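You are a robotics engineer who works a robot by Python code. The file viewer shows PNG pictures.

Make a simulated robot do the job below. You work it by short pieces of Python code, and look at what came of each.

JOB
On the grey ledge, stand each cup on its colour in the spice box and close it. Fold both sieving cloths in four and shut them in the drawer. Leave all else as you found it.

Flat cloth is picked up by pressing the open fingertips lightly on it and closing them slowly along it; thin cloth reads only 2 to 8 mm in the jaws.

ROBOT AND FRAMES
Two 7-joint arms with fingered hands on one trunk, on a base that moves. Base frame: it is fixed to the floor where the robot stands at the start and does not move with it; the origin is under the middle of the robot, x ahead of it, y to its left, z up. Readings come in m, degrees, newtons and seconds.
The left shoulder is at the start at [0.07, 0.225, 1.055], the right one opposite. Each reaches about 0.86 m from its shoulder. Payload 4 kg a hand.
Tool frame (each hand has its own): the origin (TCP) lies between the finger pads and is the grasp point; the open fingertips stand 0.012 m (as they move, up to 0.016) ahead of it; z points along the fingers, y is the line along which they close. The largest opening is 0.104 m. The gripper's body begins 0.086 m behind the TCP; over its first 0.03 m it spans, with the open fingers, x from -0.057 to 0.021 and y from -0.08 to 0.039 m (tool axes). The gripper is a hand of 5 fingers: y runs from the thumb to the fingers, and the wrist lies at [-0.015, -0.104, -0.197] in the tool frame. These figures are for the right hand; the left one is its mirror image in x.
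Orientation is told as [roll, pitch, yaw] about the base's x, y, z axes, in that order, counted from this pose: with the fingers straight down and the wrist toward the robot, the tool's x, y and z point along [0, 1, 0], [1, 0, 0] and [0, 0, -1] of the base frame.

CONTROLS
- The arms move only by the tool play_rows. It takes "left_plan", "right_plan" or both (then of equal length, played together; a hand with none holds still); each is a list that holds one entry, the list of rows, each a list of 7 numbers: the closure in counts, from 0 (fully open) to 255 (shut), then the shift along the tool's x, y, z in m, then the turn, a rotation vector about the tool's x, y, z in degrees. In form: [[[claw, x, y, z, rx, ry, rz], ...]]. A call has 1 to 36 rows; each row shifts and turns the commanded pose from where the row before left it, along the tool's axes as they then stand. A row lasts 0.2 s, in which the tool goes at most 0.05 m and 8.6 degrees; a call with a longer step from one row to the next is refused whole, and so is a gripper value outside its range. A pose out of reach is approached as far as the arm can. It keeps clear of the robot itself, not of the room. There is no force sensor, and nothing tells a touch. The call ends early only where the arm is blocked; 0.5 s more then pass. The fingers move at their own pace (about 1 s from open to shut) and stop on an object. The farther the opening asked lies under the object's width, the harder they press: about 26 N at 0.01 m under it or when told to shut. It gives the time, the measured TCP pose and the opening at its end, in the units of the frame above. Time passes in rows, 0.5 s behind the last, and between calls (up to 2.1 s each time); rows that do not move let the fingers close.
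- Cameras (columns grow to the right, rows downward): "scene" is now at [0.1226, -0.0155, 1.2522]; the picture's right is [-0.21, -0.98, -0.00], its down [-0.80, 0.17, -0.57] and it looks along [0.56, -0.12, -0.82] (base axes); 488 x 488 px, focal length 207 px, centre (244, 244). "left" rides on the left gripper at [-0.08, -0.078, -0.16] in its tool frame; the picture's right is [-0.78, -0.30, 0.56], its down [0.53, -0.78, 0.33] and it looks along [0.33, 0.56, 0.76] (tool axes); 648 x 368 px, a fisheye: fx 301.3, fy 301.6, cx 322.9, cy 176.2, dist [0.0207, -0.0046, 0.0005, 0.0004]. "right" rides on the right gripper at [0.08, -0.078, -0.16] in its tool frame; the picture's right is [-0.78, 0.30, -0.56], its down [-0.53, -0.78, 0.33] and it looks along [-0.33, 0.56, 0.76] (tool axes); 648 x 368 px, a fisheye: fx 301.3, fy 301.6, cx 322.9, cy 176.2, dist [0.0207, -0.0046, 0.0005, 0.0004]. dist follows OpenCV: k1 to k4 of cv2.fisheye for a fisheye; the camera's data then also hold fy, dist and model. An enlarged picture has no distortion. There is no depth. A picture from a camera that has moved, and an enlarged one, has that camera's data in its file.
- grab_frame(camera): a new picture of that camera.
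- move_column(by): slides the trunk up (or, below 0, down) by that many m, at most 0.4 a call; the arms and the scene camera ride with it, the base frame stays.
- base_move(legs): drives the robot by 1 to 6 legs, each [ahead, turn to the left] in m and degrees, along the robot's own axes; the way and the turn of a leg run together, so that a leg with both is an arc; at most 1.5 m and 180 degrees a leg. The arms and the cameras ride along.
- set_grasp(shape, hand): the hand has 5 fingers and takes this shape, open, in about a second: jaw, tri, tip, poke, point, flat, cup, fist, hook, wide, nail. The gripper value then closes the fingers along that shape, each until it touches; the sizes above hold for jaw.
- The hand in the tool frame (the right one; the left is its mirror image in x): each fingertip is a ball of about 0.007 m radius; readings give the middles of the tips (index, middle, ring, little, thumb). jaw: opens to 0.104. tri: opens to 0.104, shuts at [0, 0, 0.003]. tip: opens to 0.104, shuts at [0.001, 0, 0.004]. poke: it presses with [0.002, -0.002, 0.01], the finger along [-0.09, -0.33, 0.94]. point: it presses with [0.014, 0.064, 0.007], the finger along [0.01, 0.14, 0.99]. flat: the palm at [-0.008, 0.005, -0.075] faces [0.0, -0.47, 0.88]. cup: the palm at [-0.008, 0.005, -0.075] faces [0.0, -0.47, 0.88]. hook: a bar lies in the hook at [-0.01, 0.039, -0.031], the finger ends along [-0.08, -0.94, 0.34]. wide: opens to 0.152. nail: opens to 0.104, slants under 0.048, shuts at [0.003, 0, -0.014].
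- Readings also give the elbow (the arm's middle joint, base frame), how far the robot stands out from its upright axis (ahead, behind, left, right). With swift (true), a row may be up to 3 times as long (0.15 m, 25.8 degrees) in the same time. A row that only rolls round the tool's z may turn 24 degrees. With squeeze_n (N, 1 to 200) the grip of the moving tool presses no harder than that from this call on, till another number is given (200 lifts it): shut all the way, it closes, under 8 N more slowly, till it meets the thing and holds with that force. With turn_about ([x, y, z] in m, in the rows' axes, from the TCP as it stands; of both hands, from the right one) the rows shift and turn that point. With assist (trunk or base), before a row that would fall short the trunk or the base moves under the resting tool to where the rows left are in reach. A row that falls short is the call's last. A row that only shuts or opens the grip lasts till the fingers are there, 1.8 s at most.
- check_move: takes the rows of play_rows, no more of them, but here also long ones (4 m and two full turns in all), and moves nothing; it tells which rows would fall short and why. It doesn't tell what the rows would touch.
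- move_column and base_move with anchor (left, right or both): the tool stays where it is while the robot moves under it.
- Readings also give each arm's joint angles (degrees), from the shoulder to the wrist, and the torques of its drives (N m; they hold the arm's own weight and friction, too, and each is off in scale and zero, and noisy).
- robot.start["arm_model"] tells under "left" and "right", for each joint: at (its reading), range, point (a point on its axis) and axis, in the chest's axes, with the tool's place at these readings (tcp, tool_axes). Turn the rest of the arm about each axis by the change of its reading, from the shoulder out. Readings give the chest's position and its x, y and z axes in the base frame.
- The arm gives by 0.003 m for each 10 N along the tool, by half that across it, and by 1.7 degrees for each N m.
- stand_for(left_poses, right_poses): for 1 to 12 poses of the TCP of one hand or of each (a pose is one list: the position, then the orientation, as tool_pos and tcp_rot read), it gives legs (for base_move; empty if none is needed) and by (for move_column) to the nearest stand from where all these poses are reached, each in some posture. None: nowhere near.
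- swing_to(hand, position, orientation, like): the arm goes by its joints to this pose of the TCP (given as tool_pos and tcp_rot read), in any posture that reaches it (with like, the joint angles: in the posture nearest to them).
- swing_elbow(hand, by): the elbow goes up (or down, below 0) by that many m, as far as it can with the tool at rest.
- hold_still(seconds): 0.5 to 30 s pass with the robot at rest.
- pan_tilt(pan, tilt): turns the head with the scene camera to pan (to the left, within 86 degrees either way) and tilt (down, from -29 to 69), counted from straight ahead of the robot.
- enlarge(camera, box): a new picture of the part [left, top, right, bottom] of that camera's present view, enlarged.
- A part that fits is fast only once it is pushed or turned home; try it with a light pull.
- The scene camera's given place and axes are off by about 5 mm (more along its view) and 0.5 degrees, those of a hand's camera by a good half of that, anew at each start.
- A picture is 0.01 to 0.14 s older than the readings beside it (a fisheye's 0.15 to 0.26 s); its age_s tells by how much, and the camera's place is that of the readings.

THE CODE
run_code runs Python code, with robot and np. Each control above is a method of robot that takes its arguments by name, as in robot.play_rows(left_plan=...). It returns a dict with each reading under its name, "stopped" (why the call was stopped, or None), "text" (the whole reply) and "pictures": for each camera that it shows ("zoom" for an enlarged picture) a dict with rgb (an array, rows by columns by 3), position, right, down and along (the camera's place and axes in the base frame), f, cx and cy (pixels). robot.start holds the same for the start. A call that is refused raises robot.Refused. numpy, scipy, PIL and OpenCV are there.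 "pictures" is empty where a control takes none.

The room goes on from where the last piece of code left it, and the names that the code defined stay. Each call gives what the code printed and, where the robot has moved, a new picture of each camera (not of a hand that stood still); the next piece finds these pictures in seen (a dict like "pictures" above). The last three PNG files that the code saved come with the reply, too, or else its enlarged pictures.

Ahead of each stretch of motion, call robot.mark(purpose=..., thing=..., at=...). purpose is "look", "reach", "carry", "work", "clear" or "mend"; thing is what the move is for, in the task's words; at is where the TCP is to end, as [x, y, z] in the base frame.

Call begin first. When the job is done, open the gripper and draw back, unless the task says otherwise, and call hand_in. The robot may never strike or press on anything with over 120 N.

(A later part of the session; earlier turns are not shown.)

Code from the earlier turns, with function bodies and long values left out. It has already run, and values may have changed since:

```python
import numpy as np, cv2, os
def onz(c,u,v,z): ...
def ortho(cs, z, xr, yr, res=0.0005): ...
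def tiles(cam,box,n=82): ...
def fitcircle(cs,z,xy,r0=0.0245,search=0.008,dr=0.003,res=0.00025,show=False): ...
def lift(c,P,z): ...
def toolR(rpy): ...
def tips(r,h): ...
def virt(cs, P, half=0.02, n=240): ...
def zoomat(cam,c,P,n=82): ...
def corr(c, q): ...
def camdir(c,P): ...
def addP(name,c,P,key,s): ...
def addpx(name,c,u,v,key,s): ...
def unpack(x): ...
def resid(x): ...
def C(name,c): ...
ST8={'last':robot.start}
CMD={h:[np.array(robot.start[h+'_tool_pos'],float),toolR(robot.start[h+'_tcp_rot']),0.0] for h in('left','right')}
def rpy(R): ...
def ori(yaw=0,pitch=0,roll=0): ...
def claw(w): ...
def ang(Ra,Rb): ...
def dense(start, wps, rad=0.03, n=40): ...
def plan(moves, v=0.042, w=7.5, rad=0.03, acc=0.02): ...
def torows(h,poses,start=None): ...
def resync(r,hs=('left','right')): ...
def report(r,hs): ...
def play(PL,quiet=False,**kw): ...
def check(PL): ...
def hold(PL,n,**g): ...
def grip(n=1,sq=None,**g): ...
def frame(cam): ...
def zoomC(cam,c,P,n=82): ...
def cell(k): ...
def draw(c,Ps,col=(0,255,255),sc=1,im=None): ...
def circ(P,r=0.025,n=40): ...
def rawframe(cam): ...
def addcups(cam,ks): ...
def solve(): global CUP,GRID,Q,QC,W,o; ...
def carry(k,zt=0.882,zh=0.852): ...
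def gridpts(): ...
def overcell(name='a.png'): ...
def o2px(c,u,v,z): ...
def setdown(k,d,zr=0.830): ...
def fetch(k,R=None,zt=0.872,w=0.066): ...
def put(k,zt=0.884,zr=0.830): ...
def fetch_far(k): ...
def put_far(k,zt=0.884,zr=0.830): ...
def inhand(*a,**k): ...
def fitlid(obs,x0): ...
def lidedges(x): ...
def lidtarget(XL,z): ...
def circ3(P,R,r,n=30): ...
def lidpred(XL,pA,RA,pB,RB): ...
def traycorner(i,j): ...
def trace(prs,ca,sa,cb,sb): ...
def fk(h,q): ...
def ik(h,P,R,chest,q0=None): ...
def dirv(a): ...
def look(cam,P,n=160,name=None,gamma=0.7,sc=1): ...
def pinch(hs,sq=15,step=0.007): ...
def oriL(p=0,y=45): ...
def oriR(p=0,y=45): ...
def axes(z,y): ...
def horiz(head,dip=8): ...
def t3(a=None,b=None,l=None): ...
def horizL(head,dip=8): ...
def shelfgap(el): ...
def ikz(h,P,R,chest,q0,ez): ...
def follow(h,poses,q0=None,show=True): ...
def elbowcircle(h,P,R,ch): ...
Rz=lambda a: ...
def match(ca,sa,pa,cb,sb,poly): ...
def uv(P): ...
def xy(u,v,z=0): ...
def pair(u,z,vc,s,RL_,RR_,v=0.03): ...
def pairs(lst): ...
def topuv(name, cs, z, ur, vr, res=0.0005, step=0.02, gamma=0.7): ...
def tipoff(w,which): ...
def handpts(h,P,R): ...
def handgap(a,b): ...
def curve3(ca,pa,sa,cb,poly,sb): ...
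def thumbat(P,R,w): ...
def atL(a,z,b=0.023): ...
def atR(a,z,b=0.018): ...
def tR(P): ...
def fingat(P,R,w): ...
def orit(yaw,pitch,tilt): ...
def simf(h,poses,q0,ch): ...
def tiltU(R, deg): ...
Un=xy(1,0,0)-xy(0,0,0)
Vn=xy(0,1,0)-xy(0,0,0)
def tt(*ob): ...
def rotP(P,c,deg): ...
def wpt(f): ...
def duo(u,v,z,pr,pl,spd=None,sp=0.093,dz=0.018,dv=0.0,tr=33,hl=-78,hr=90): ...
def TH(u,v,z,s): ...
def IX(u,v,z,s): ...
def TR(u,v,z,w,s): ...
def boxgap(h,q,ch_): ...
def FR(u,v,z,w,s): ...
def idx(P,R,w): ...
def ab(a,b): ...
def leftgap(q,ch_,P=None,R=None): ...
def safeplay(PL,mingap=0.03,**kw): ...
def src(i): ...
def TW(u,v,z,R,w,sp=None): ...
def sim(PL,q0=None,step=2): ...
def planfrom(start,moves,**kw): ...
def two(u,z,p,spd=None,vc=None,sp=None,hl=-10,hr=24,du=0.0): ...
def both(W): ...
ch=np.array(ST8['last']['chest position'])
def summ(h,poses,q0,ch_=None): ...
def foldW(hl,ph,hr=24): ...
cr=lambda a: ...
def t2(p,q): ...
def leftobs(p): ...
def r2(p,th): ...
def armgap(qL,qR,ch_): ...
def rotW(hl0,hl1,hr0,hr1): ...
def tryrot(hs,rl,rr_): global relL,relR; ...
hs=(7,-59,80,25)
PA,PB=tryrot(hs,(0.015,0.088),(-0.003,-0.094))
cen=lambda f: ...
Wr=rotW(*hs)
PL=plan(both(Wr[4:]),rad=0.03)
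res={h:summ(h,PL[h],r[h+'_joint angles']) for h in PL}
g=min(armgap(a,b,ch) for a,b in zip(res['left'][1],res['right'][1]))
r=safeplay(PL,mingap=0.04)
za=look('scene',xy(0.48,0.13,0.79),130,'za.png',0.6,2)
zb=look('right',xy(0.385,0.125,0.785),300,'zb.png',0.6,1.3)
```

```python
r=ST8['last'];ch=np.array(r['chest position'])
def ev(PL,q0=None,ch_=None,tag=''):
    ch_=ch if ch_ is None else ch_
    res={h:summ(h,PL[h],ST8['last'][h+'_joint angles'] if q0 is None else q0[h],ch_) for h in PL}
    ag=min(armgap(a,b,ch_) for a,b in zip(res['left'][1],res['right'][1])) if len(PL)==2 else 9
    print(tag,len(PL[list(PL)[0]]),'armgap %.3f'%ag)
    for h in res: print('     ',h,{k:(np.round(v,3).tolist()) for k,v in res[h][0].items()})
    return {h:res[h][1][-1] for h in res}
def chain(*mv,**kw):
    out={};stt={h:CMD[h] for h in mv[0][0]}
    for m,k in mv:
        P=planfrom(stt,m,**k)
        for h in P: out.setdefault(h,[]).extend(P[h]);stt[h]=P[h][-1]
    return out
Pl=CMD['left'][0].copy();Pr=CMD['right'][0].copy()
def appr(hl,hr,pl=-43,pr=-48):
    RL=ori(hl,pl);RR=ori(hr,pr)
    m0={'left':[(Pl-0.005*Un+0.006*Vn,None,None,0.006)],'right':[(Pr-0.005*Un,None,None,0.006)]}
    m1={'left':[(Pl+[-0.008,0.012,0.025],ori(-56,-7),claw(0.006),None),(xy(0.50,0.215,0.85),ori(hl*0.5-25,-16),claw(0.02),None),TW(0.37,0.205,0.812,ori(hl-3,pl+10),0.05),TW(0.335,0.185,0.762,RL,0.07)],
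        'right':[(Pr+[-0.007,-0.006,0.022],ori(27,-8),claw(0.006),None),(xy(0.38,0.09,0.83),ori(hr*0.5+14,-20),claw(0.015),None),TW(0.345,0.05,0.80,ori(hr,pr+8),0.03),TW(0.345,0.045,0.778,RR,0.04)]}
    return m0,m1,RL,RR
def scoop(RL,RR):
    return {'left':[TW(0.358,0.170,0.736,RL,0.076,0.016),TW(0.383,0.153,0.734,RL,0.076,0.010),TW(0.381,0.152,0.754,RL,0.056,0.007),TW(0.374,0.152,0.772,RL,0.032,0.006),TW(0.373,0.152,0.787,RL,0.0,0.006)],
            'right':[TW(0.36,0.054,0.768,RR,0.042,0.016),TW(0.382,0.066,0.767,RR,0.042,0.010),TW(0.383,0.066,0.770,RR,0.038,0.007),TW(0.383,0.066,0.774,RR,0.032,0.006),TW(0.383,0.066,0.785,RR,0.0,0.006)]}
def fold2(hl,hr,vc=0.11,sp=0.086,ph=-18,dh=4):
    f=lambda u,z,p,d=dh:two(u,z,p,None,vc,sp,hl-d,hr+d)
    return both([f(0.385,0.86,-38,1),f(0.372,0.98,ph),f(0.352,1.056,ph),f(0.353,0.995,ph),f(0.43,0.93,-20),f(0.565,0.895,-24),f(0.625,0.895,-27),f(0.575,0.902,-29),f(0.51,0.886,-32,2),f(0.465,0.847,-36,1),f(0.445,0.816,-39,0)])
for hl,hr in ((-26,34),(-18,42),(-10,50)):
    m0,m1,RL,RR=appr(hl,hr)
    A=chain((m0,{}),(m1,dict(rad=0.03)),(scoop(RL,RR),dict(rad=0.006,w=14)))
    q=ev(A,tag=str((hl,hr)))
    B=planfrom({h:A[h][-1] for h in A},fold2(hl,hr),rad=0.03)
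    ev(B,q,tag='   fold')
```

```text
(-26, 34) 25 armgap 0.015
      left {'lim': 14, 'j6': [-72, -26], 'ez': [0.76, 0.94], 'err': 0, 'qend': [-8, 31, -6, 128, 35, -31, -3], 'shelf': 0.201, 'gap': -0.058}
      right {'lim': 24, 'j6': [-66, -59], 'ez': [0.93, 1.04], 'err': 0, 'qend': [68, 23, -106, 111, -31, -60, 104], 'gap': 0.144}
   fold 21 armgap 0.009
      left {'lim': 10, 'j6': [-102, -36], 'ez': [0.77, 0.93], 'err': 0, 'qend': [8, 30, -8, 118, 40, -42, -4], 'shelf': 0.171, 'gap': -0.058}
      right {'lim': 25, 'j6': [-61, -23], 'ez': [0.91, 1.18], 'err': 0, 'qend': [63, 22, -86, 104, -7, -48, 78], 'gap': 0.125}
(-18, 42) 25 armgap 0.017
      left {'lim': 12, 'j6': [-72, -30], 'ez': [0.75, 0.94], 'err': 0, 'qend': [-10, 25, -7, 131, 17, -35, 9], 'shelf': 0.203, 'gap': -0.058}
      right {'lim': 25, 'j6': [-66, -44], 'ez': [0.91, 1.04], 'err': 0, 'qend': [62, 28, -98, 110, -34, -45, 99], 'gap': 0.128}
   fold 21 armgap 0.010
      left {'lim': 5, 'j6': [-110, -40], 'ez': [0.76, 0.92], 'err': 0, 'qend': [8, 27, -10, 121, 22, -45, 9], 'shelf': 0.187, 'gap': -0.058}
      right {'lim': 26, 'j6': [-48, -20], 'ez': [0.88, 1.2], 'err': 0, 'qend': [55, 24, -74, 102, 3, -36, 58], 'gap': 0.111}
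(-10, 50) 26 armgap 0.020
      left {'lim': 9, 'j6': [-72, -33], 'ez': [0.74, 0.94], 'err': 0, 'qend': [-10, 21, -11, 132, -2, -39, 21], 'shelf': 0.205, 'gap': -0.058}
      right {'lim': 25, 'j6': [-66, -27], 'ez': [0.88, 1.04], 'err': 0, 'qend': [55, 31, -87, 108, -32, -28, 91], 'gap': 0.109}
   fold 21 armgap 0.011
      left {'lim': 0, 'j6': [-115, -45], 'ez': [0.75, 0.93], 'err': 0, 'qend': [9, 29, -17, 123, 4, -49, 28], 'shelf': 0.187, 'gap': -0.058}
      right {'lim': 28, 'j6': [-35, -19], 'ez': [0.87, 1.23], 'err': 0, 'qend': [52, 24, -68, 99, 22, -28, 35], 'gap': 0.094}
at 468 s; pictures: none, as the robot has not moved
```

```python
for hl,hr in ((-24,34),(-16,38)):
  m0,m1,RL,RR=appr(hl,hr)
  A=chain((m0,{}),(m1,dict(rad=0.03)),(scoop(RL,RR),dict(rad=0.006,w=14)))
  B=planfrom({h:A[h][-1] for h in A},fold2(hl,hr,dh=7),rad=0.03)
  for ez,er in ((0.98,1.03),(1.0,0.97),(1.02,0.97)):
    qL,e,el=ikz('left',CMD['left'][0],CMD['left'][1],ch,r['left_joint angles'],ez)
    qR,e2,el2=ikz('right',CMD['right'][0],CMD['right'][1],ch,r['right_joint angles'],er)
    q=ev(A,{'left':qL,'right':qR},tag=str((hl,hr,ez,er,np.round(el,2))))
    ev(B,q,tag='   fold')
```

```text
(-24, 34, 0.98, 1.03, array([0.23, 0.35, 0.98])) 25 armgap 0.016
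      left {'lim': 14, 'j6': [-61, -22], 'ez': [0.83, 0.98], 'err': 0, 'qend': [-1, 52, -24, 129, -4, -26, 50], 'shelf': 0.107, 'gap': -0.007}
      right {'lim': 24, 'j6': [-66, -59], 'ez': [0.93, 1.04], 'err': 0, 'qend': [68, 23, -106, 111, -31, -60, 103], 'gap': 0.144}
   fold 21 armgap 0.008
      left {'lim': 9, 'j6': [-83, -29], 'ez': [0.83, 1.0], 'err': 0, 'qend': [14, 45, -23, 119, 25, -34, 24], 'shelf': 0.086, 'gap': -0.007}
      right {'lim': 25, 'j6': [-60, -21], 'ez': [0.9, 1.18], 'err': 0, 'qend': [61, 22, -83, 104, -6, -48, 74], 'gap': 0.125}
(-24, 34, 1.0, 0.97, array([0.23, 0.35, 1.  ])) 25 armgap 0.016
      left {'lim': 14, 'j6': [-57, -24], 'ez': [0.88, 1.02], 'err': 0, 'qend': [15, 64, -46, 129, -26, -30, 83], 'shelf': 0.06, 'gap': 0.031}
      right {'lim': 24, 'j6': [-74, -52], 'ez': [0.87, 0.97], 'err': 0, 'qend': [54, 25, -91, 111, -32, -54, 90], 'gap': 0.144}
   fold 21 armgap 0.008
      left {'lim': 9, 'j6': [-73, -30], 'ez': [0.86, 1.04], 'err': 0, 'qend': [20, 53, -34, 119, 16, -30, 41], 'shelf': 0.042, 'gap': 0.031}
      right {'lim': 25, 'j6': [-70, -30], 'ez': [0.86, 1.12], 'err': 0, 'qend': [51, 20, -72, 104, -5, -47, 61], 'gap': 0.121}
(-24, 34, 1.02, 0.97, array([0.23, 0.35, 1.02])) 25 armgap 0.016
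      left {'lim': 14, 'j6': [-52, -22], 'ez': [0.92, 1.05], 'err': 0, 'qend': [33, 69, -68, 129, -35, -35, 97], 'shelf': 0.028, 'gap': 0.037}
      right {'lim': 24, 'j6': [-74, -52], 'ez': [0.87, 0.97], 'err': 0, 'qend': [54, 25, -91, 111, -32, -54, 90], 'gap': 0.144}
   fold 21 armgap 0.008
      left {'lim': 9, 'j6': [-66, -29], 'ez': [0.9, 1.07], 'err': 0, 'qend': [28, 58, -44, 119, 7, -29, 55], 'shelf': 0.011, 'gap': 0.038}
      right {'lim': 25, 'j6': [-70, -30], 'ez': [0.86, 1.12], 'err': 0, 'qend': [51, 20, -72, 104, -5, -47, 61], 'gap': 0.121}
(-16, 38, 0.98, 1.03, array([0.23, 0.35, 0.98])) 25 armgap 0.011
      left {'lim': 11, 'j6': [-61, -35], 'ez': [0.84, 0.98], 'err': 0, 'qend': [6, 55, -37, 131, -22, -39, 71], 'shelf': 0.103, 'gap': 0.005}
      right {'lim': 24, 'j6': [-66, -51], 'ez': [0.92, 1.04], 'err': 0, 'qend': [65, 26, -102, 111, -33, -53, 101], 'gap': 0.136}
   fold 21 armgap 0.009
      left {'lim': 6, 'j6': [-87, -41], 'ez': [0.83, 1.0], 'err': 0, 'qend': [16, 46, -30, 122, 6, -41, 44], 'shelf': 0.079, 'gap': -0.002}
      right {'lim': 25, 'j6': [-54, -22], 'ez': [0.88, 1.2], 'err': 0, 'qend': [55, 22, -76, 103, -2, -42, 63], 'gap': 0.117}
(-16, 38, 1.0, 0.97, array([0.23, 0.35, 1.  ])) 25 armgap 0.011
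      left {'lim': 11, 'j6': [-57, -30], 'ez': [0.9, 1.02], 'err': 0, 'qend': [29, 65, -64, 131, -31, -47, 91], 'shelf': 0.061, 'gap': 0.037}
      right {'lim': 24, 'j6': [-74, -45], 'ez': [0.86, 0.97], 'err': 0, 'qend': [52, 27, -87, 111, -31, -46, 87], 'gap': 0.137}
   fold 21 armgap 0.009
      left {'lim': 6, 'j6': [-77, -38], 'ez': [0.89, 1.05], 'err': 0, 'qend': [28, 56, -47, 122, -3, -41, 64], 'shelf': 0.03, 'gap': 0.041}
      right {'lim': 25, 'j6': [-65, -29], 'ez': [0.85, 1.12], 'err': 0, 'qend': [48, 20, -68, 103, 1, -42, 53], 'gap': 0.115}
(-16, 38, 1.02, 0.97, array([0.23, 0.35, 1.02])) 25 armgap 0.011
      left {'lim': 11, 'j6': [-52, -27], 'ez': [0.93, 1.06], 'err': 0, 'qend': [44, 67, -81, 131, -34, -50, 99], 'shelf': 0.026, 'gap': 0.038}
      right {'lim': 24, 'j6': [-74, -45], 'ez': [0.86, 0.97], 'err': 0, 'qend': [52, 27, -87, 111, -31, -46, 87], 'gap': 0.137}
   fold 21 armgap 0.009
      left {'lim': 6, 'j6': [-71, -32], 'ez': [0.92, 1.08], 'err': 0, 'qend': [39, 60, -61, 122, -8, -41, 76], 'shelf': 0.0, 'gap': 0.043}
      right {'lim': 25, 'j6': [-65, -29], 'ez': [0.85, 1.12], 'err': 0, 'qend': [48, 20, -68, 103, 1, -42, 53], 'gap': 0.115}
at 468 s; pictures: none, as the robot has not moved
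```

```python
hl,hr=-22,34
m0,m1,RL,RR=appr(hl,hr)
robot.mark(purpose='reach',thing='brown sieving cloth',at=list(map(float,xy(0.38,0.155,0.793))))
r=robot.swing_elbow(hand='left',by=0.053);ST8['last']=r;print(r['stopped'],r['left_elbow'],r['left_joint angles'],r['left_tool_pos'])
A=chain((m0,{}),(m1,dict(rad=0.03,v=0.036)))
q=ev(A)
r=safeplay(A,mingap=0.04)
for h in ('left','right'): print(h,r[h+'_joint angles'],r[h+'_elbow'],[(np.round(uv(t),3).tolist(),round(float(t[2]),4)) for t in tips(r,h)[[0,1,4]]])
za=look('scene',xy(0.45,0.12,0.786),130,'za.png',0.6,2)
zl=look('left',xy(0.38,0.13,0.78),240,'zl.png',0.6,1.3)
zb=look('right',xy(0.38,0.10,0.78),240,'zb.png',0.6,1.3)
```

```text
None [0.229, 0.35, 0.988] [76.6, 25.2, -71.9, 47.0, 102.2, -59.3, -47.5] [0.5775, 0.1519, 0.7983]
 12 armgap 0.032
      left {'lim': 13, 'j6': [-59, -27], 'ez': [0.89, 0.99], 'err': 0, 'qend': [-2, 62, -28, 131, -23, -27, 75], 'shelf': 0.09, 'gap': 0.038}
      right {'lim': 24, 'j6': [-66, -64], 'ez': [0.93, 1.04], 'err': 0, 'qend': [68, 26, -107, 118, -32, -64, 102], 'gap': 0.175}
left arm gap to counter things 0.038
right arm gap to box/ledge 0.175
elbow gap predicted 0.091, worst posture 0.048, end elbow [-0.06  0.51  0.89] [ -2.  62. -28. 131. -22. -27.  74.]
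  left pos [0.348  0.1979 0.7929] rot [-0.2, -43.3, -21.7] err mm [0.4 0.2 0.2] w 0.0719 t 472.4
  right pos [0.3541 0.0789 0.7987] rot [-0.3, -47.9, 34.1] err mm [-0.1  0.4 -1.2] w 0.0383 t 472.4
  left elbow [-0.032, 0.529, 0.927] gap 0.153
left [11.1, 69.2, -45.3, 131.1, -34.1, -32.1, 92.1] [-0.032, 0.529, 0.927] [([0.388, 0.149], 0.8189), ([0.395, 0.166], 0.8189), ([0.335, 0.185], 0.7611)]
right [69.2, 26.0, -108.6, 118.3, -31.3, -65.0, 102.8] [0.214, -0.352, 0.938] [([0.373, 0.071], 0.8161), ([0.382, 0.057], 0.8168), ([0.345, 0.046], 0.777)]
at 472 s; pictures: scene, right, left, za.png, zl.png, zb.png
```

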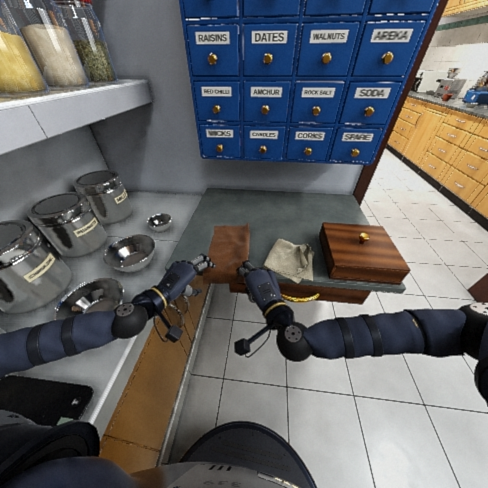

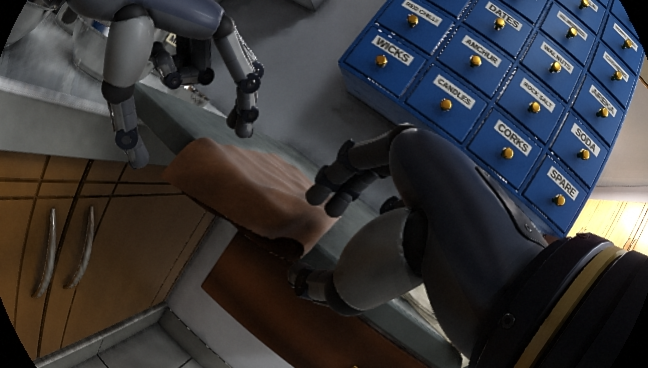

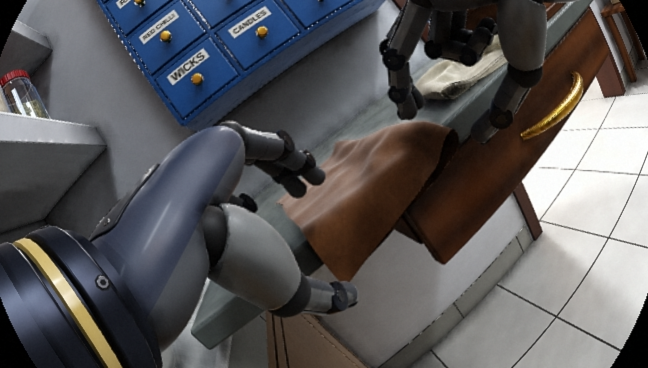

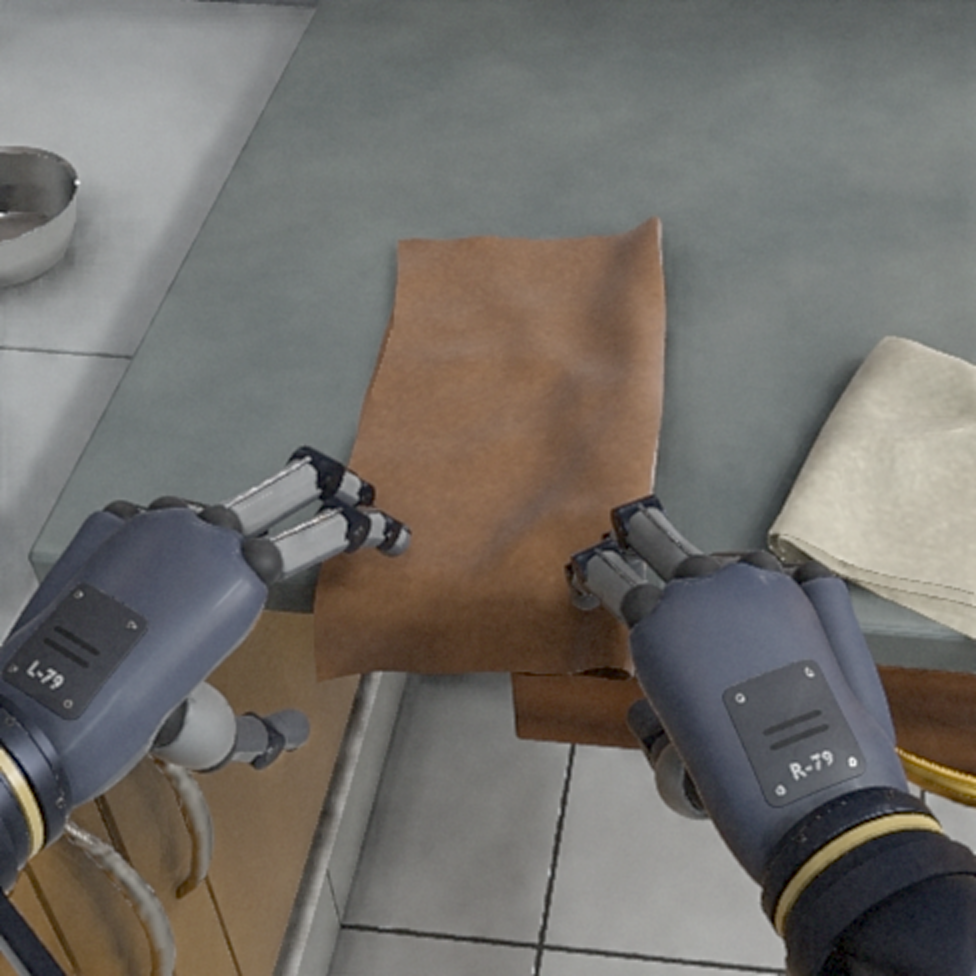

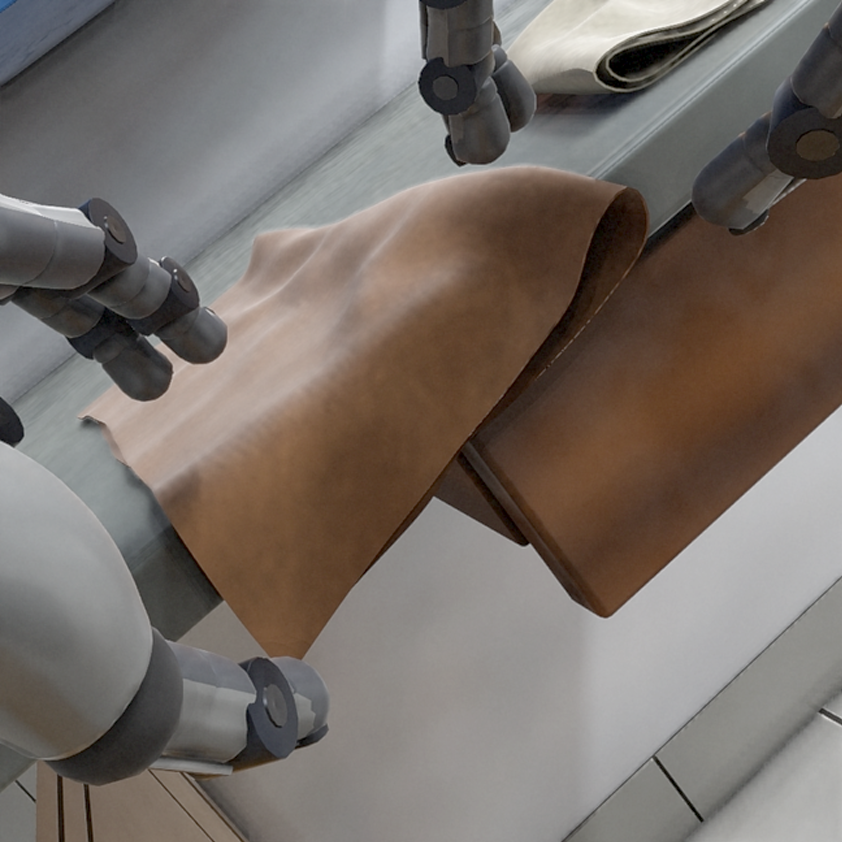

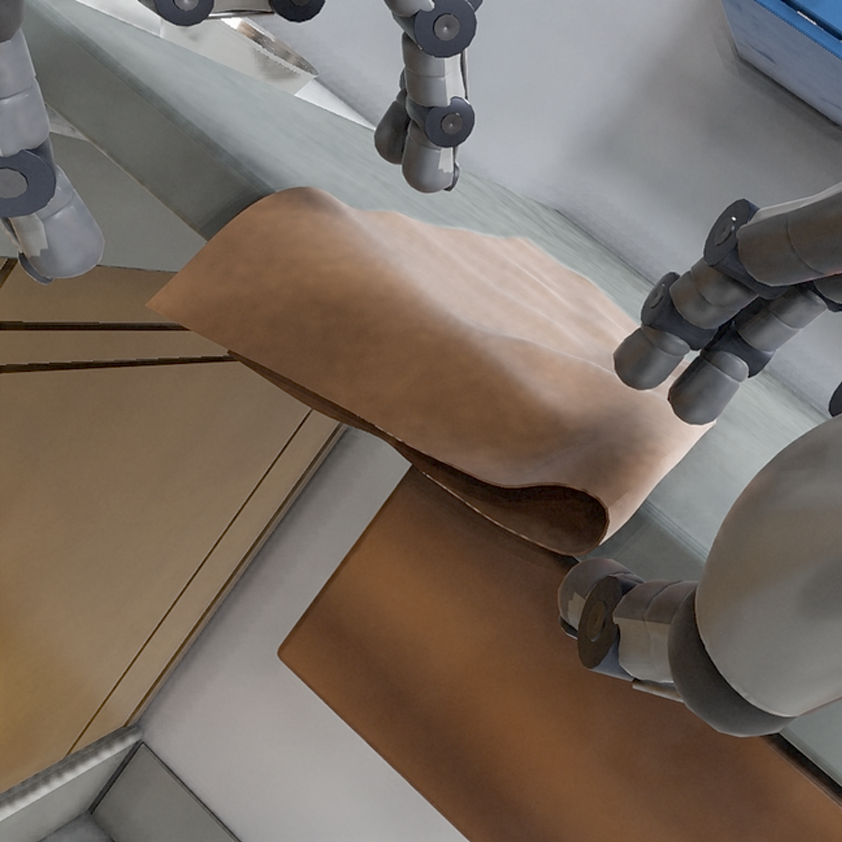

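```python
print('top corner');tt((za,(317,681),2),(zb,(146,305),1.3))
print('bottom layer');curve3(zb,[(228,353),(300,398),(380,437),(440,486),(500,526),(570,556),(607,520)],1.3,zl,[(350,592),(430,497),(470,445),(545,372),(600,310),(640,250),(647,215),(630,187)],1.3)
print('top layer');curve3(zb,[(300,377),(420,455),(500,487),(570,486)],1.3,zl,[(300,660),(360,578),(470,435),(530,360),(575,295),(597,230),(628,187)],1.3)
```

```text
top corner
[0.3691 0.1842] 0.7474 [0.0008, 0.0008]
bottom layer
(228, 353) [0.3628 0.1541] 0.7553 0.0
(300, 398) [0.3643 0.1323] 0.7582 0.0
(380, 437) [0.3375 0.0999] 0.7761 0.0
(440, 486) [0.3509 0.087 ] 0.7708 0.0
(500, 526) [0.3578 0.0722] 0.7699 0.0
(570, 556) [0.3615 0.056 ] 0.7737 0.0
(607, 520) [0.3582 0.0541] 0.7865 0.0003
top layer
(300, 377) [0.3473 0.1269] 0.77 0.0
(420, 455) [0.3599 0.0977] 0.7692 0.0
(500, 487) [0.3574 0.0775] 0.7769 0.0
(570, 486) [0.3446 0.0632] 0.7916 0.0002
at 472 s; pictures: none, as the robot has not moved
```

```python
RL=ori(-22,-47);RR=ori(34,-50)
mv={'left':[TW(0.354,0.174,0.733,RL,0.088,0.016),TW(0.384,0.161,0.729,RL,0.088,0.010),TW(0.382,0.157,0.750,RL,0.062,0.008),TW(0.373,0.155,0.770,RL,0.036,0.007)],
    'right':[TW(0.355,0.051,0.753,RR,0.064,0.016),TW(0.379,0.062,0.751,RR,0.066,0.010),TW(0.379,0.063,0.760,RR,0.054,0.008),TW(0.376,0.064,0.770,RR,0.042,0.007)]}
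PL=plan(mv,rad=0.006,w=14,v=0.03)
def tipsP(p,h):
    P,R,c=p;w=0.104*(1-c/255);s_=1 if h=='right' else -1
    return [P+R@np.array(o) for o in ((0.009*s_,w/2+0.007,0.004),(0.012*s_,w/2+0.018,-0.02),(0,-w/2-0.007,0.003))]
print([round(min(np.linalg.norm(x-y) for x in tipsP(a,'left') for y in tipsP(b,'right')),3) for a,b in zip(PL['left'],PL['right'])])
q=ev(PL)
r=safeplay(PL,squeeze_n=7)
for h in ('left','right'): print(h,r[h+'_joint angles'],r[h+'_elbow'],[(np.round(uv(t),3).tolist(),round(float(t[2]),4)) for t in tips(r,h)[[0,1,4]]])
za=look('scene',xy(0.42,0.12,0.786),100,'za.png',0.6,1.5)
zl=look('left',xy(0.375,0.12,0.785),200,'zl.png',0.6,1.3)
zb=look('right',xy(0.375,0.10,0.785),200,'zb.png',0.6,1.3)
```

```text
[np.float64(0.068), np.float64(0.056), np.float64(0.05), np.float64(0.044), np.float64(0.038), np.float64(0.035), np.float64(0.036), np.float64(0.037), np.float64(0.039), np.float64(0.042)]
 10 armgap 0.024
      left {'lim': 16, 'j6': [-31, -27], 'ez': [0.87, 0.91], 'err': 0, 'qend': [14, 61, -47, 126, -38, -31, 91], 'shelf': 0.17, 'gap': 0.026}
      right {'lim': 29, 'j6': [-64, -60], 'ez': [0.93, 0.93], 'err': 0, 'qend': [69, 22, -107, 110, -34, -61, 106], 'gap': 0.141}
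left arm gap to counter things 0.026
right arm gap to box/ledge 0.141
elbow gap predicted 0.170, worst posture 0.116, end elbow [-0.01  0.51  0.89] [ 14.  61. -47. 126. -38. -31.  91.]
  left pos [0.3751 0.1767 0.7898] rot [0.2, -46.9, -22.1] err mm [ 0.2  1.  -0.4] w 0.0459 t 474.9
  right pos [0.3838 0.0993 0.7915] rot [0.2, -49.9, 33.7] err mm [ 0.2 -0.3 -1.7] w 0.0419 t 474.9
  left elbow [-0.017, 0.507, 0.888] gap 0.192
left [13.6, 61.1, -46.0, 126.1, -36.6, -30.9, 89.2] [-0.017, 0.507, 0.888] [([0.404, 0.131], 0.81), ([0.412, 0.147], 0.8102), ([0.371, 0.157], 0.7672)]
right [68.2, 22.3, -107.2, 110.1, -33.7, -61.4, 106.1] [0.219, -0.332, 0.931] [([0.403, 0.09], 0.8108), ([0.414, 0.075], 0.8115), ([0.376, 0.063], 0.7684)]
at 476 s; pictures: scene, right, left, za.png, zl.png, zb.png
```

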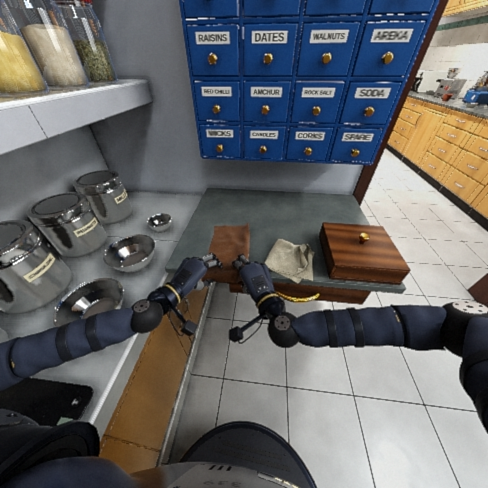

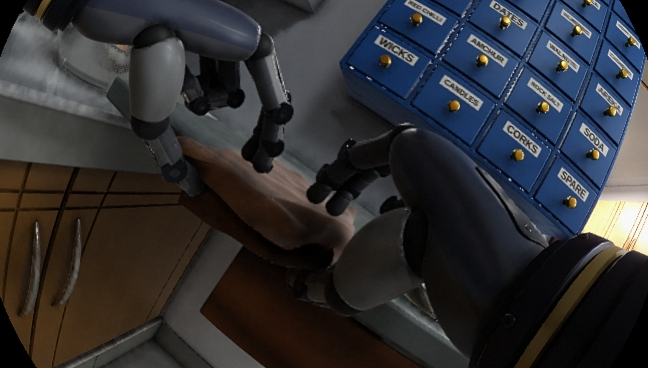

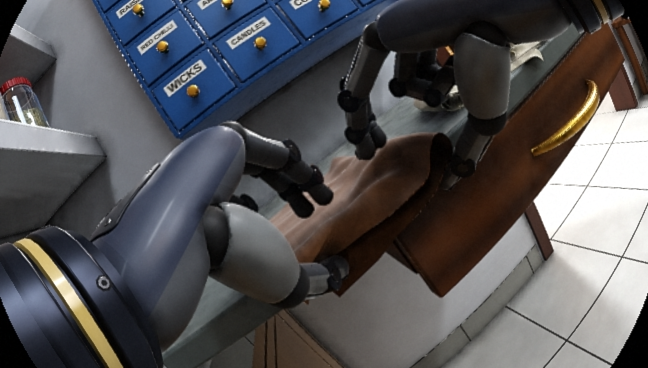

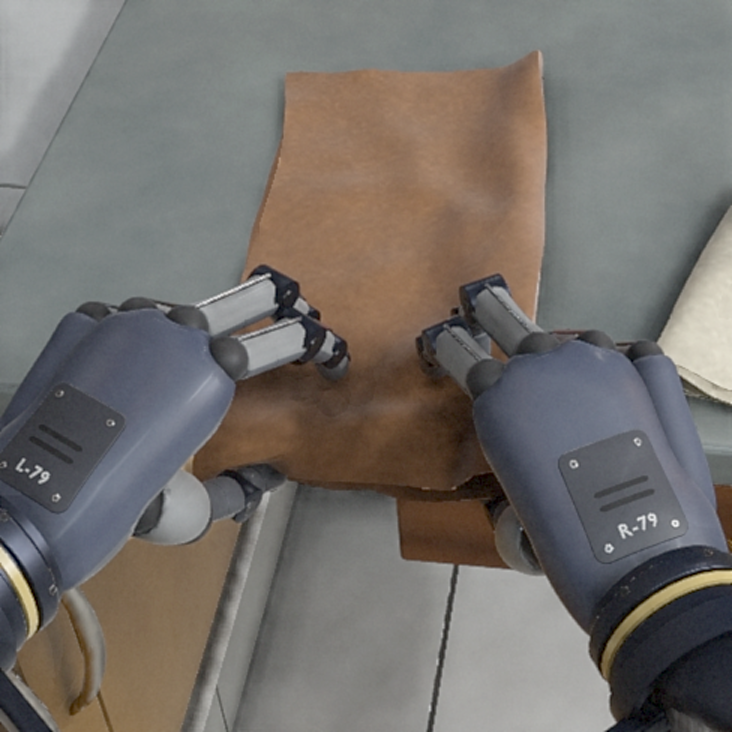

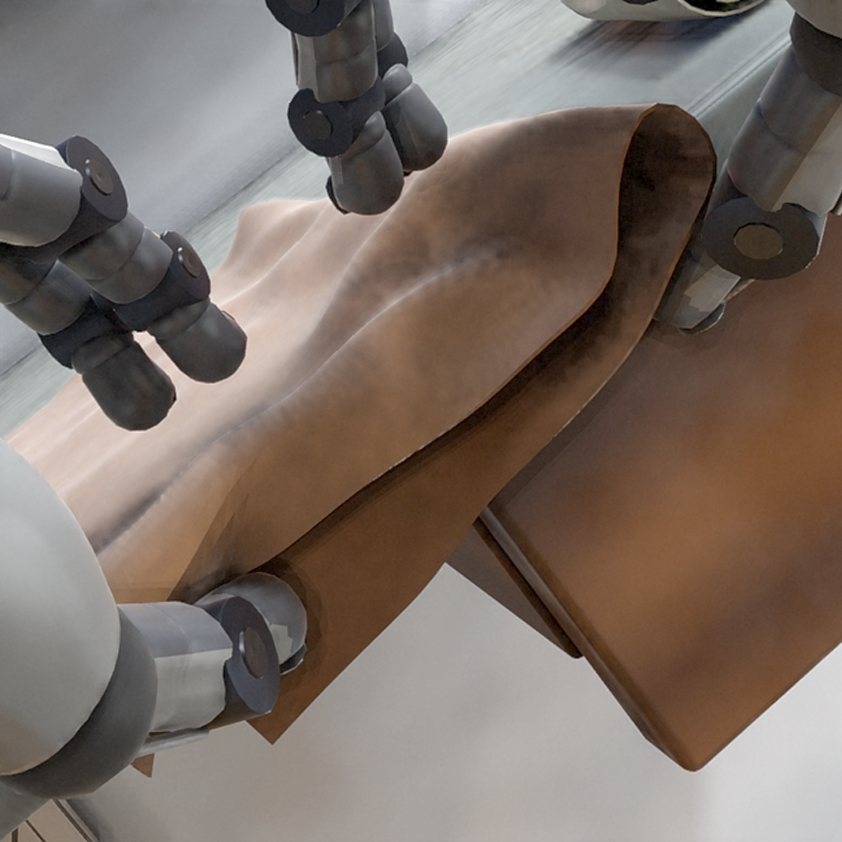

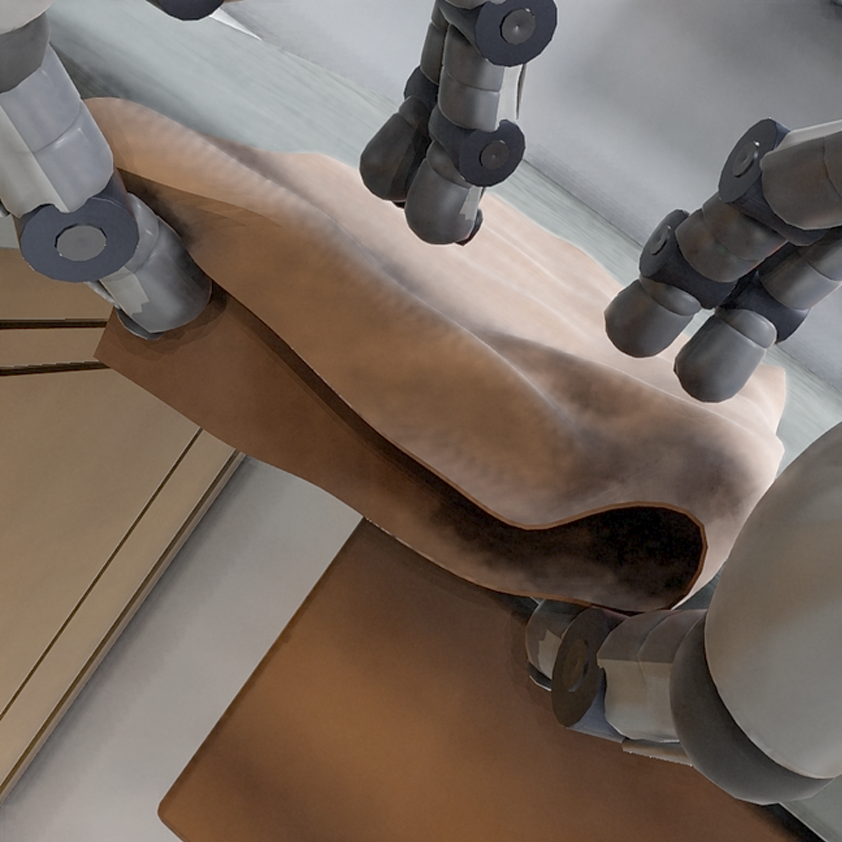

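```python
print('bottom corner');tt((zb,(94,356),1.3),(zl,(273,745),1.3))
RL2=ori(-12,-61)
n=6
PR=[TW(0.376,0.064,0.770+0.018*k/n,RR,0.042*(1-k/n))[:3] for k in range(1,n+1)]
PLl=plan({'left':[TW(0.345,0.170,0.762,ori(-20,-49),0.06,0.014),TW(0.340,0.170,0.738,RL2,0.088,0.014)]},rad=0.01,w=8)['left']
N=max(len(PLl),len(PR)+2);PL={'left':PLl+[PLl[-1]]*(N-len(PLl)),'right':PR+[PR[-1]]*(N-len(PR))}
q=ev(PL)
mv={'left':[TW(0.372,0.164,0.722,RL2,0.092,0.012),TW(0.400,0.158,0.716,RL2,0.096,0.010),TW(0.392,0.157,0.738,RL2,0.075,0.008),TW(0.378,0.156,0.756,RL2,0.055,0.007),TW(0.371,0.155,0.772,RL2,0.036,0.007)]}
P2=planfrom({'left':PL['left'][-1]},mv,rad=0.008);P2['right']=[PR[-1]]*len(P2['left'])
ev(P2,q)
```

```text
bottom corner
[0.3856 0.1665] 0.7453 [0.001, 0.001]
 8 armgap 0.031
      left {'lim': 15, 'j6': [-41, -32], 'ez': [0.84, 0.89], 'err': 0, 'qend': [-4, 52, -39, 124, -76, -41, 110], 'shelf': 0.189, 'gap': -0.014}
      right {'lim': 31, 'j6': [-62, -61], 'ez': [0.93, 0.93], 'err': 0, 'qend': [68, 24, -108, 113, -34, -62, 105], 'gap': 0.153}
 13 armgap 0.013
      left {'lim': 21, 'j6': [-40, -35], 'ez': [0.81, 0.84], 'err': 0, 'qend': [0, 50, -40, 123, -70, -40, 105], 'shelf': 0.246, 'gap': -0.03}
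      right {'lim': 31, 'j6': [-62, -62], 'ez': [0.93, 0.93], 'err': 0, 'qend': [68, 24, -108, 113, -34, -62, 105], 'gap': 0.163}
at 476 s; pictures: none, as the robot has not moved
```

```python
n=6
PR=[TW(0.376,0.064,0.770+0.018*k/n,RR,0.042*(1-k/n))[:3] for k in range(1,n+1)];PR+=[PR[-1]]*2
PR+=[(PR[-1][0]+np.array([0,0,d])+0.15*d*Un,RR,255) for d in (0.005,0.012,0.017,0.02)]
PLl=plan({'left':[TW(0.346,0.166,0.764,ori(-22,-47),0.056,0.008),TW(0.343,0.160,0.755,ori(-22,-47),0.068,0.008)]},rad=0.006,w=8)['left']
N=max(len(PLl),len(PR));PL={'left':PLl+[PLl[-1]]*(N-len(PLl)),'right':PR+[PR[-1]]*(N-len(PR))}
q=ev(PL)
robot.mark(purpose='mend',thing='brown sieving cloth',at=list(map(float,PL['left'][-1][0])))
r=safeplay(PL,squeeze_n=7)
for h in ('left','right'): print(h,r[h+'_joint angles'],r[h+'_elbow'],[(np.round(uv(t),3).tolist(),round(float(t[2]),4)) for t in tips(r,h)[[0,1,4]]])
za=look('scene',xy(0.42,0.12,0.786),100,'za.png',0.6,1.5)
zl=look('left',xy(0.375,0.12,0.785),200,'zl.png',0.6,1.3)
zb=look('right',xy(0.375,0.12,0.785),200,'zb.png',0.6,1.3)
```

```text
12 armgap 0.030
      left {'lim': 15, 'j6': [-32, -31], 'ez': [0.89, 0.9], 'err': 0, 'qend': [9, 62, -45, 129, -41, -32, 92], 'shelf': 0.183, 'gap': 0.042}
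      right {'lim': 30, 'j6': [-63, -61], 'ez': [0.93, 0.94], 'err': 0, 'qend': [70, 24, -107, 114, -31, -63, 104], 'gap': 0.153}
left arm gap to counter things 0.042
right arm gap to box/ledge 0.153
elbow gap predicted 0.183, worst posture 0.123, end elbow [-0.03  0.51  0.89] [  9.  62. -45. 129. -41. -32.  92.]
  left pos [0.3547 0.1754 0.7868] rot [0.2, -46.9, -22.1] err mm [-0.   1.  -0.1] w 0.0667 t 478.7
  right pos [0.3752 0.0928 0.8134] rot [0.2, -49.9, 33.8] err mm [-0.2  0.5 -1.8] w 0.0 t 478.7
  left elbow [-0.028, 0.512, 0.893] gap 0.187
left [10.0, 62.6, -45.8, 128.9, -40.7, -32.7, 91.9] [-0.028, 0.512, 0.893] [([0.39, 0.128], 0.8138), ([0.397, 0.143], 0.8141), ([0.342, 0.162], 0.7541)]
right [70.2, 24.0, -106.5, 114.7, -30.9, -62.9, 103.8] [0.22, -0.341, 0.942] [([0.381, 0.076], 0.8132), ([0.391, 0.063], 0.8146), ([0.379, 0.065], 0.8041)]
at 479 s; pictures: scene, right, left, za.png, zl.png, zb.png
```

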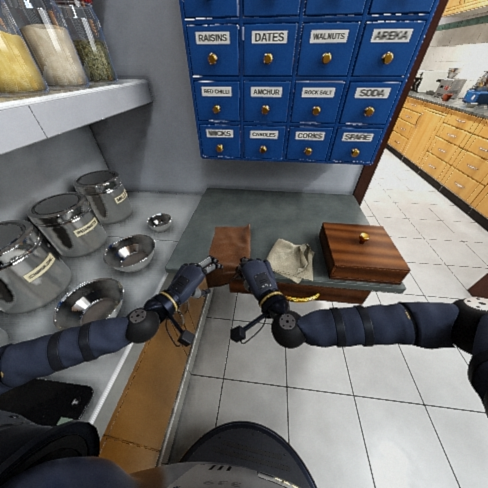

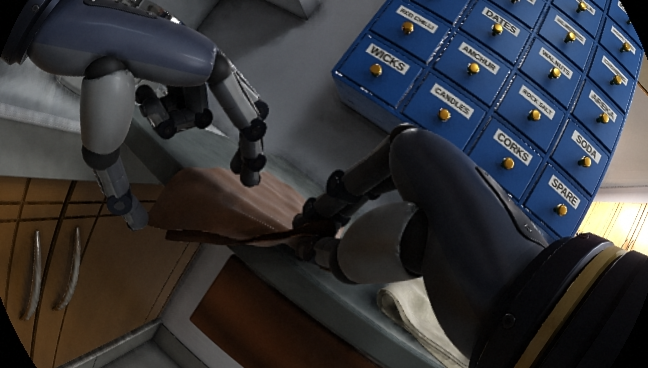

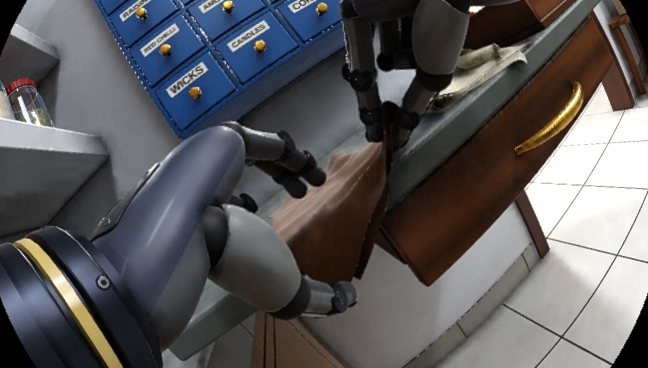

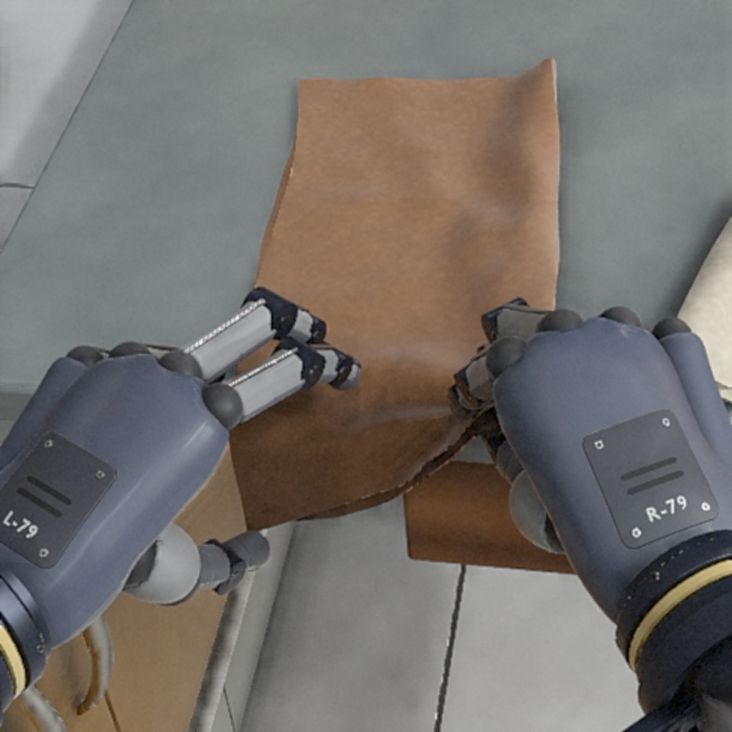

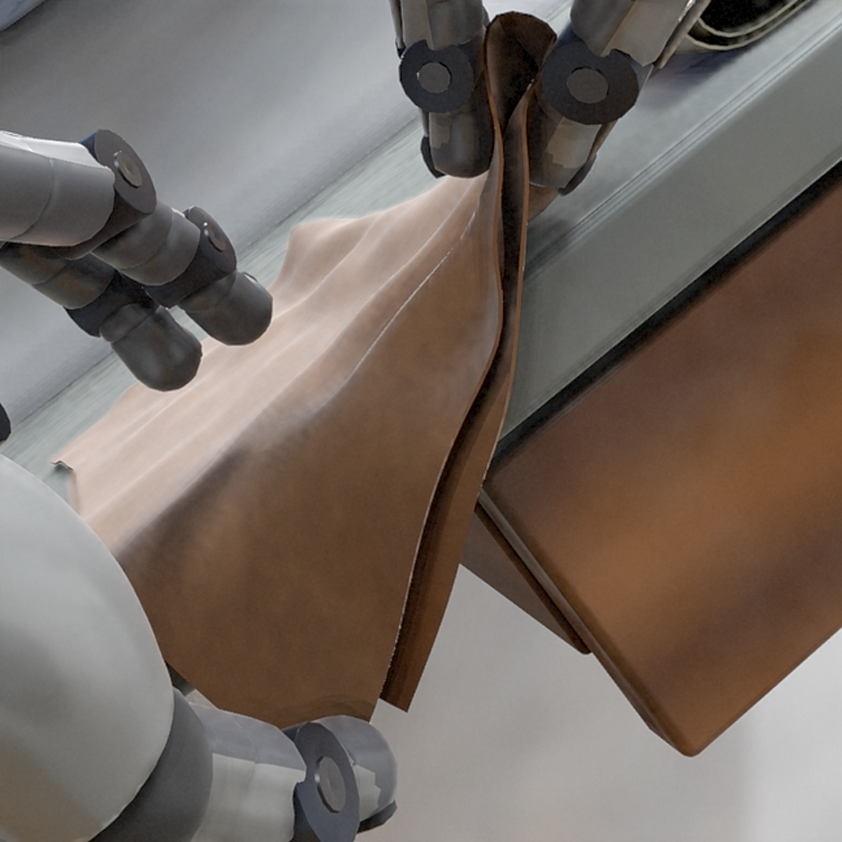

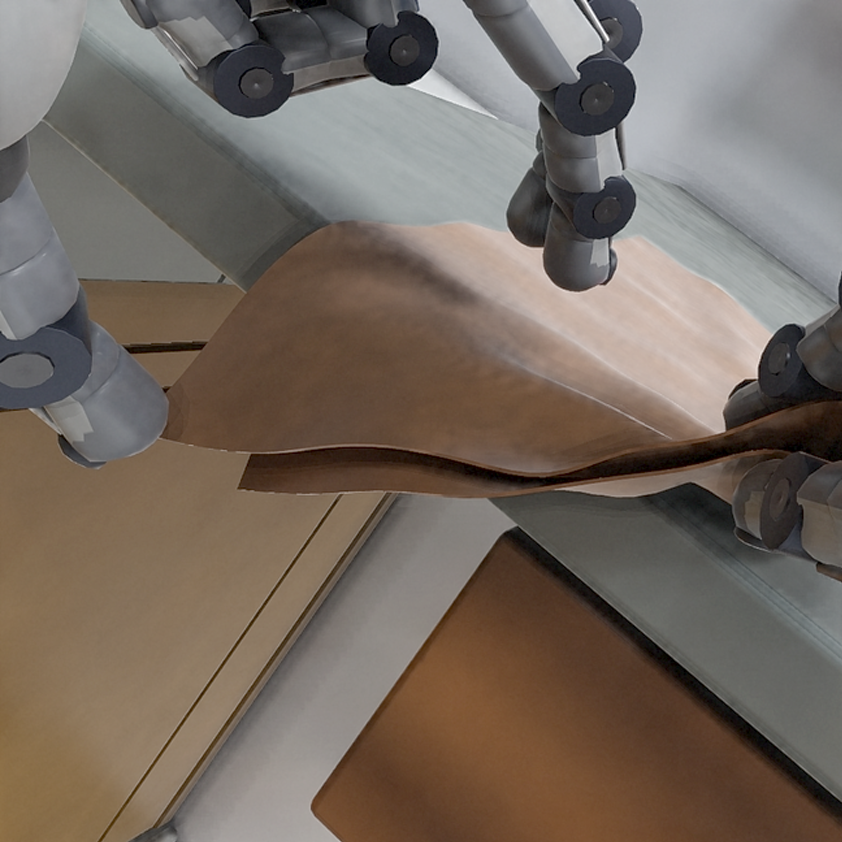

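```python
print('bottom corner');tt((zb,(238,489),1.3),(zl,(407,712),1.3))
print('top corner');tt((zb,(158,437),1.3),(za,(248,530),1.5))
print('bottom edge');curve3(za,[(310,521),(340,516),(370,508),(400,495),(425,478),(450,459),(470,437)],1.5,zl,[(407,712),(435,640),(460,563),(485,480),(510,390),(522,280),(527,170),(527,105),(556,40)],1.3)
print('bottom edge zb');curve3(za,[(310,521),(340,516),(370,508),(400,495),(425,478),(450,459)],1.5,zb,[(238,489),(340,493),(480,497),(560,486),(660,467),(760,450),(840,455)],1.3)
```

```text
bottom corner
[0.3671 0.1484] 0.7422 [0.0009, 0.0009]
top corner
[0.3618 0.1664] 0.7429 [0.0011, 0.0011]
bottom edge
(310, 521) [0.3668 0.1416] 0.7453 0.0
(340, 516) [0.3622 0.1268] 0.7571 0.0
(370, 508) [0.3594 0.1129] 0.7684 0.0
(400, 495) [0.3601 0.1001] 0.778 0.0
(425, 478) [0.3628 0.09  ] 0.787 0.0
(450, 459) [0.3662 0.0802] 0.7963 0.0
(470, 437) [0.3781 0.0738] 0.7963 0.0
bottom edge zb
(310, 521) [0.3632 0.1403] 0.7502 0.0
(340, 516) [0.3586 0.1257] 0.7622 0.0
(370, 508) [0.356  0.1121] 0.773 0.0001
(400, 495) [0.3554 0.099 ] 0.7843 0.0
(425, 478) [0.3567 0.0888] 0.795 0.0
(450, 459) [0.3587 0.0788] 0.8058 0.0
at 479 s; pictures: none, as the robot has not moved
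```

```python
RL=ori(-23,-47)
mv={'left':[TW(0.345,0.135,0.746,RL,0.076,0.012),TW(0.362,0.124,0.739,RL,0.082,0.012),TW(0.379,0.119,0.738,RL,0.084,0.010),TW(0.378,0.121,0.758,RL,0.066,0.008),TW(0.375,0.126,0.772,RL,0.05,0.008),TW(0.373,0.152,0.778,RL,0.04,0.008)]}
PL=plan(mv,rad=0.006,w=14,v=0.03);PL['right']=[tuple(CMD['right'])]*len(PL['left'])
def fingerpts(p,h):
    P,R,c=p;w=0.104*(1-c/255);s_=1 if h=='right' else -1
    ch_=np.array([(0.009*s_,w/2+0.007,0.004),(0.011*s_,w/2*0.85+0.018,-0.016),(0.012*s_,w/2*0.6+0.028,-0.04),(0.014*s_,0.033,-0.085)])
    t=np.linspace(0,3,13);pts=np.array([np.interp(t,range(4),ch_[:,k]) for k in range(3)]).T
    return P+pts@R.T
print([round(float(np.linalg.norm(fingerpts(a,'left')[:,None]-fingerpts(b,'right')[None],axis=2).min()),3) for a,b in zip(PL['left'],PL['right'])])
q=ev(PL)
print(robot.check_move(left_plan=[torows('left',PL['left'])])['text'][:400])
```

```text
[0.04, 0.029, 0.024, 0.025, 0.028, 0.031, 0.033, 0.035, 0.034, 0.036, 0.041, 0.047, 0.054]
 13 armgap 0.001
      left {'lim': 16, 'j6': [-34, -31], 'ez': [0.86, 0.9], 'err': 0, 'qend': [16, 62, -47, 127, -35, -31, 89], 'shelf': 0.185, 'gap': 0.023}
      right {'lim': 30, 'j6': [-63, -63], 'ez': [0.94, 0.94], 'err': 0, 'qend': [70, 24, -107, 114, -31, -63, 104], 'gap': 0.163}
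every row is in reach
left fingertips at the last pose, as now bent (base frame): [[0.401, 0.152, 0.826], [0.408, 0.168, 0.826], [0.345, 0.213, 0.831], [0.343, 0.226, 0.835], [0.352, 0.183, 0.766]]
at 479 s; pictures: scene
```

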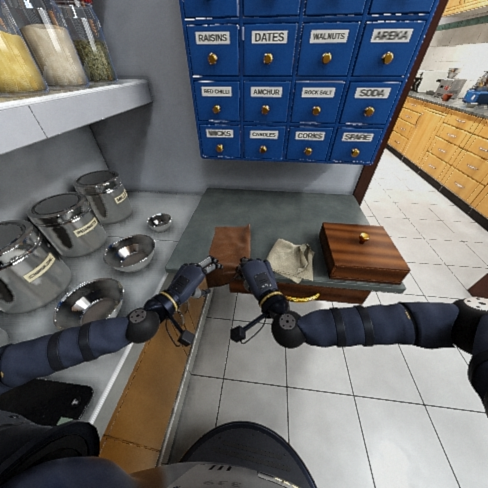

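```python
RL=ori(-25,-47)
mv={'left':[TW(0.349,0.146,0.740,RL,0.080,0.012),TW(0.366,0.130,0.736,RL,0.084,0.012),TW(0.380,0.123,0.738,RL,0.084,0.010),TW(0.379,0.124,0.758,RL,0.066,0.008),TW(0.376,0.128,0.772,RL,0.05,0.008),TW(0.373,0.152,0.779,RL,0.04,0.008)]}
PL=plan(mv,rad=0.006,w=14,v=0.03);P2=dict(PL);P2['right']=[tuple(CMD['right'])]*len(PL['left'])
print([round(float(np.linalg.norm(fingerpts(a,'left')[:,None]-fingerpts(b,'right')[None],axis=2).min()),3) for a,b in zip(P2['left'],P2['right'])])
q=ev(P2)
robot.mark(purpose='reach',thing='brown sieving cloth',at=list(map(float,xy(0.378,0.153,0.80))))
r=safeplay(PL)
for h in ('left','right'): print(h,r[h+'_joint angles'],r[h+'_elbow'],[(np.round(uv(t),3).tolist(),round(float(t[2]),4)) for t in tips(r,h)[[0,1,4]]])
za=look('scene',xy(0.42,0.12,0.786),100,'za.png',0.6,1.5)
zl=look('left',xy(0.375,0.13,0.79),200,'zl.png',0.6,1.3)
zb=look('right',xy(0.375,0.13,0.79),200,'zb.png',0.6,1.3)
```

```text
[0.042, 0.034, 0.031, 0.031, 0.033, 0.035, 0.036, 0.035, 0.036, 0.04, 0.046, 0.052]
 12 armgap 0.005
      left {'lim': 17, 'j6': [-30, -28], 'ez': [0.86, 0.9], 'err': 0, 'qend': [17, 63, -48, 126, -35, -28, 90], 'shelf': 0.179, 'gap': 0.027}
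      right {'lim': 30, 'j6': [-63, -63], 'ez': [0.94, 0.94], 'err': 0, 'qend': [70, 24, -107, 114, -31, -63, 104], 'gap': 0.163}
left arm gap to counter things 0.027
elbow gap predicted 0.180, worst posture 0.120, end elbow [-0.01  0.51  0.9 ] [ 17.  63. -48. 126. -35. -28.  90.]
  left pos [0.3762 0.1719 0.8004] rot [0.2, -46.9, -25.1] err mm [ 0.2  0.5 -0.3] w 0.0403 t 481.9
  left elbow [-0.011, 0.512, 0.9] gap 0.180
left [16.7, 62.8, -47.5, 126.1, -34.8, -27.8, 89.7] [-0.011, 0.512, 0.9] [([0.402, 0.127], 0.8174), ([0.412, 0.142], 0.8175), ([0.372, 0.153], 0.7773)]
right [70.0, 24.0, -106.6, 114.5, -31.1, -62.9, 103.9] [0.22, -0.341, 0.942] [([0.381, 0.076], 0.8126), ([0.391, 0.062], 0.814), ([0.379, 0.064], 0.8035)]
at 482 s; pictures: scene, left, za.png, zl.png, zb.png
```

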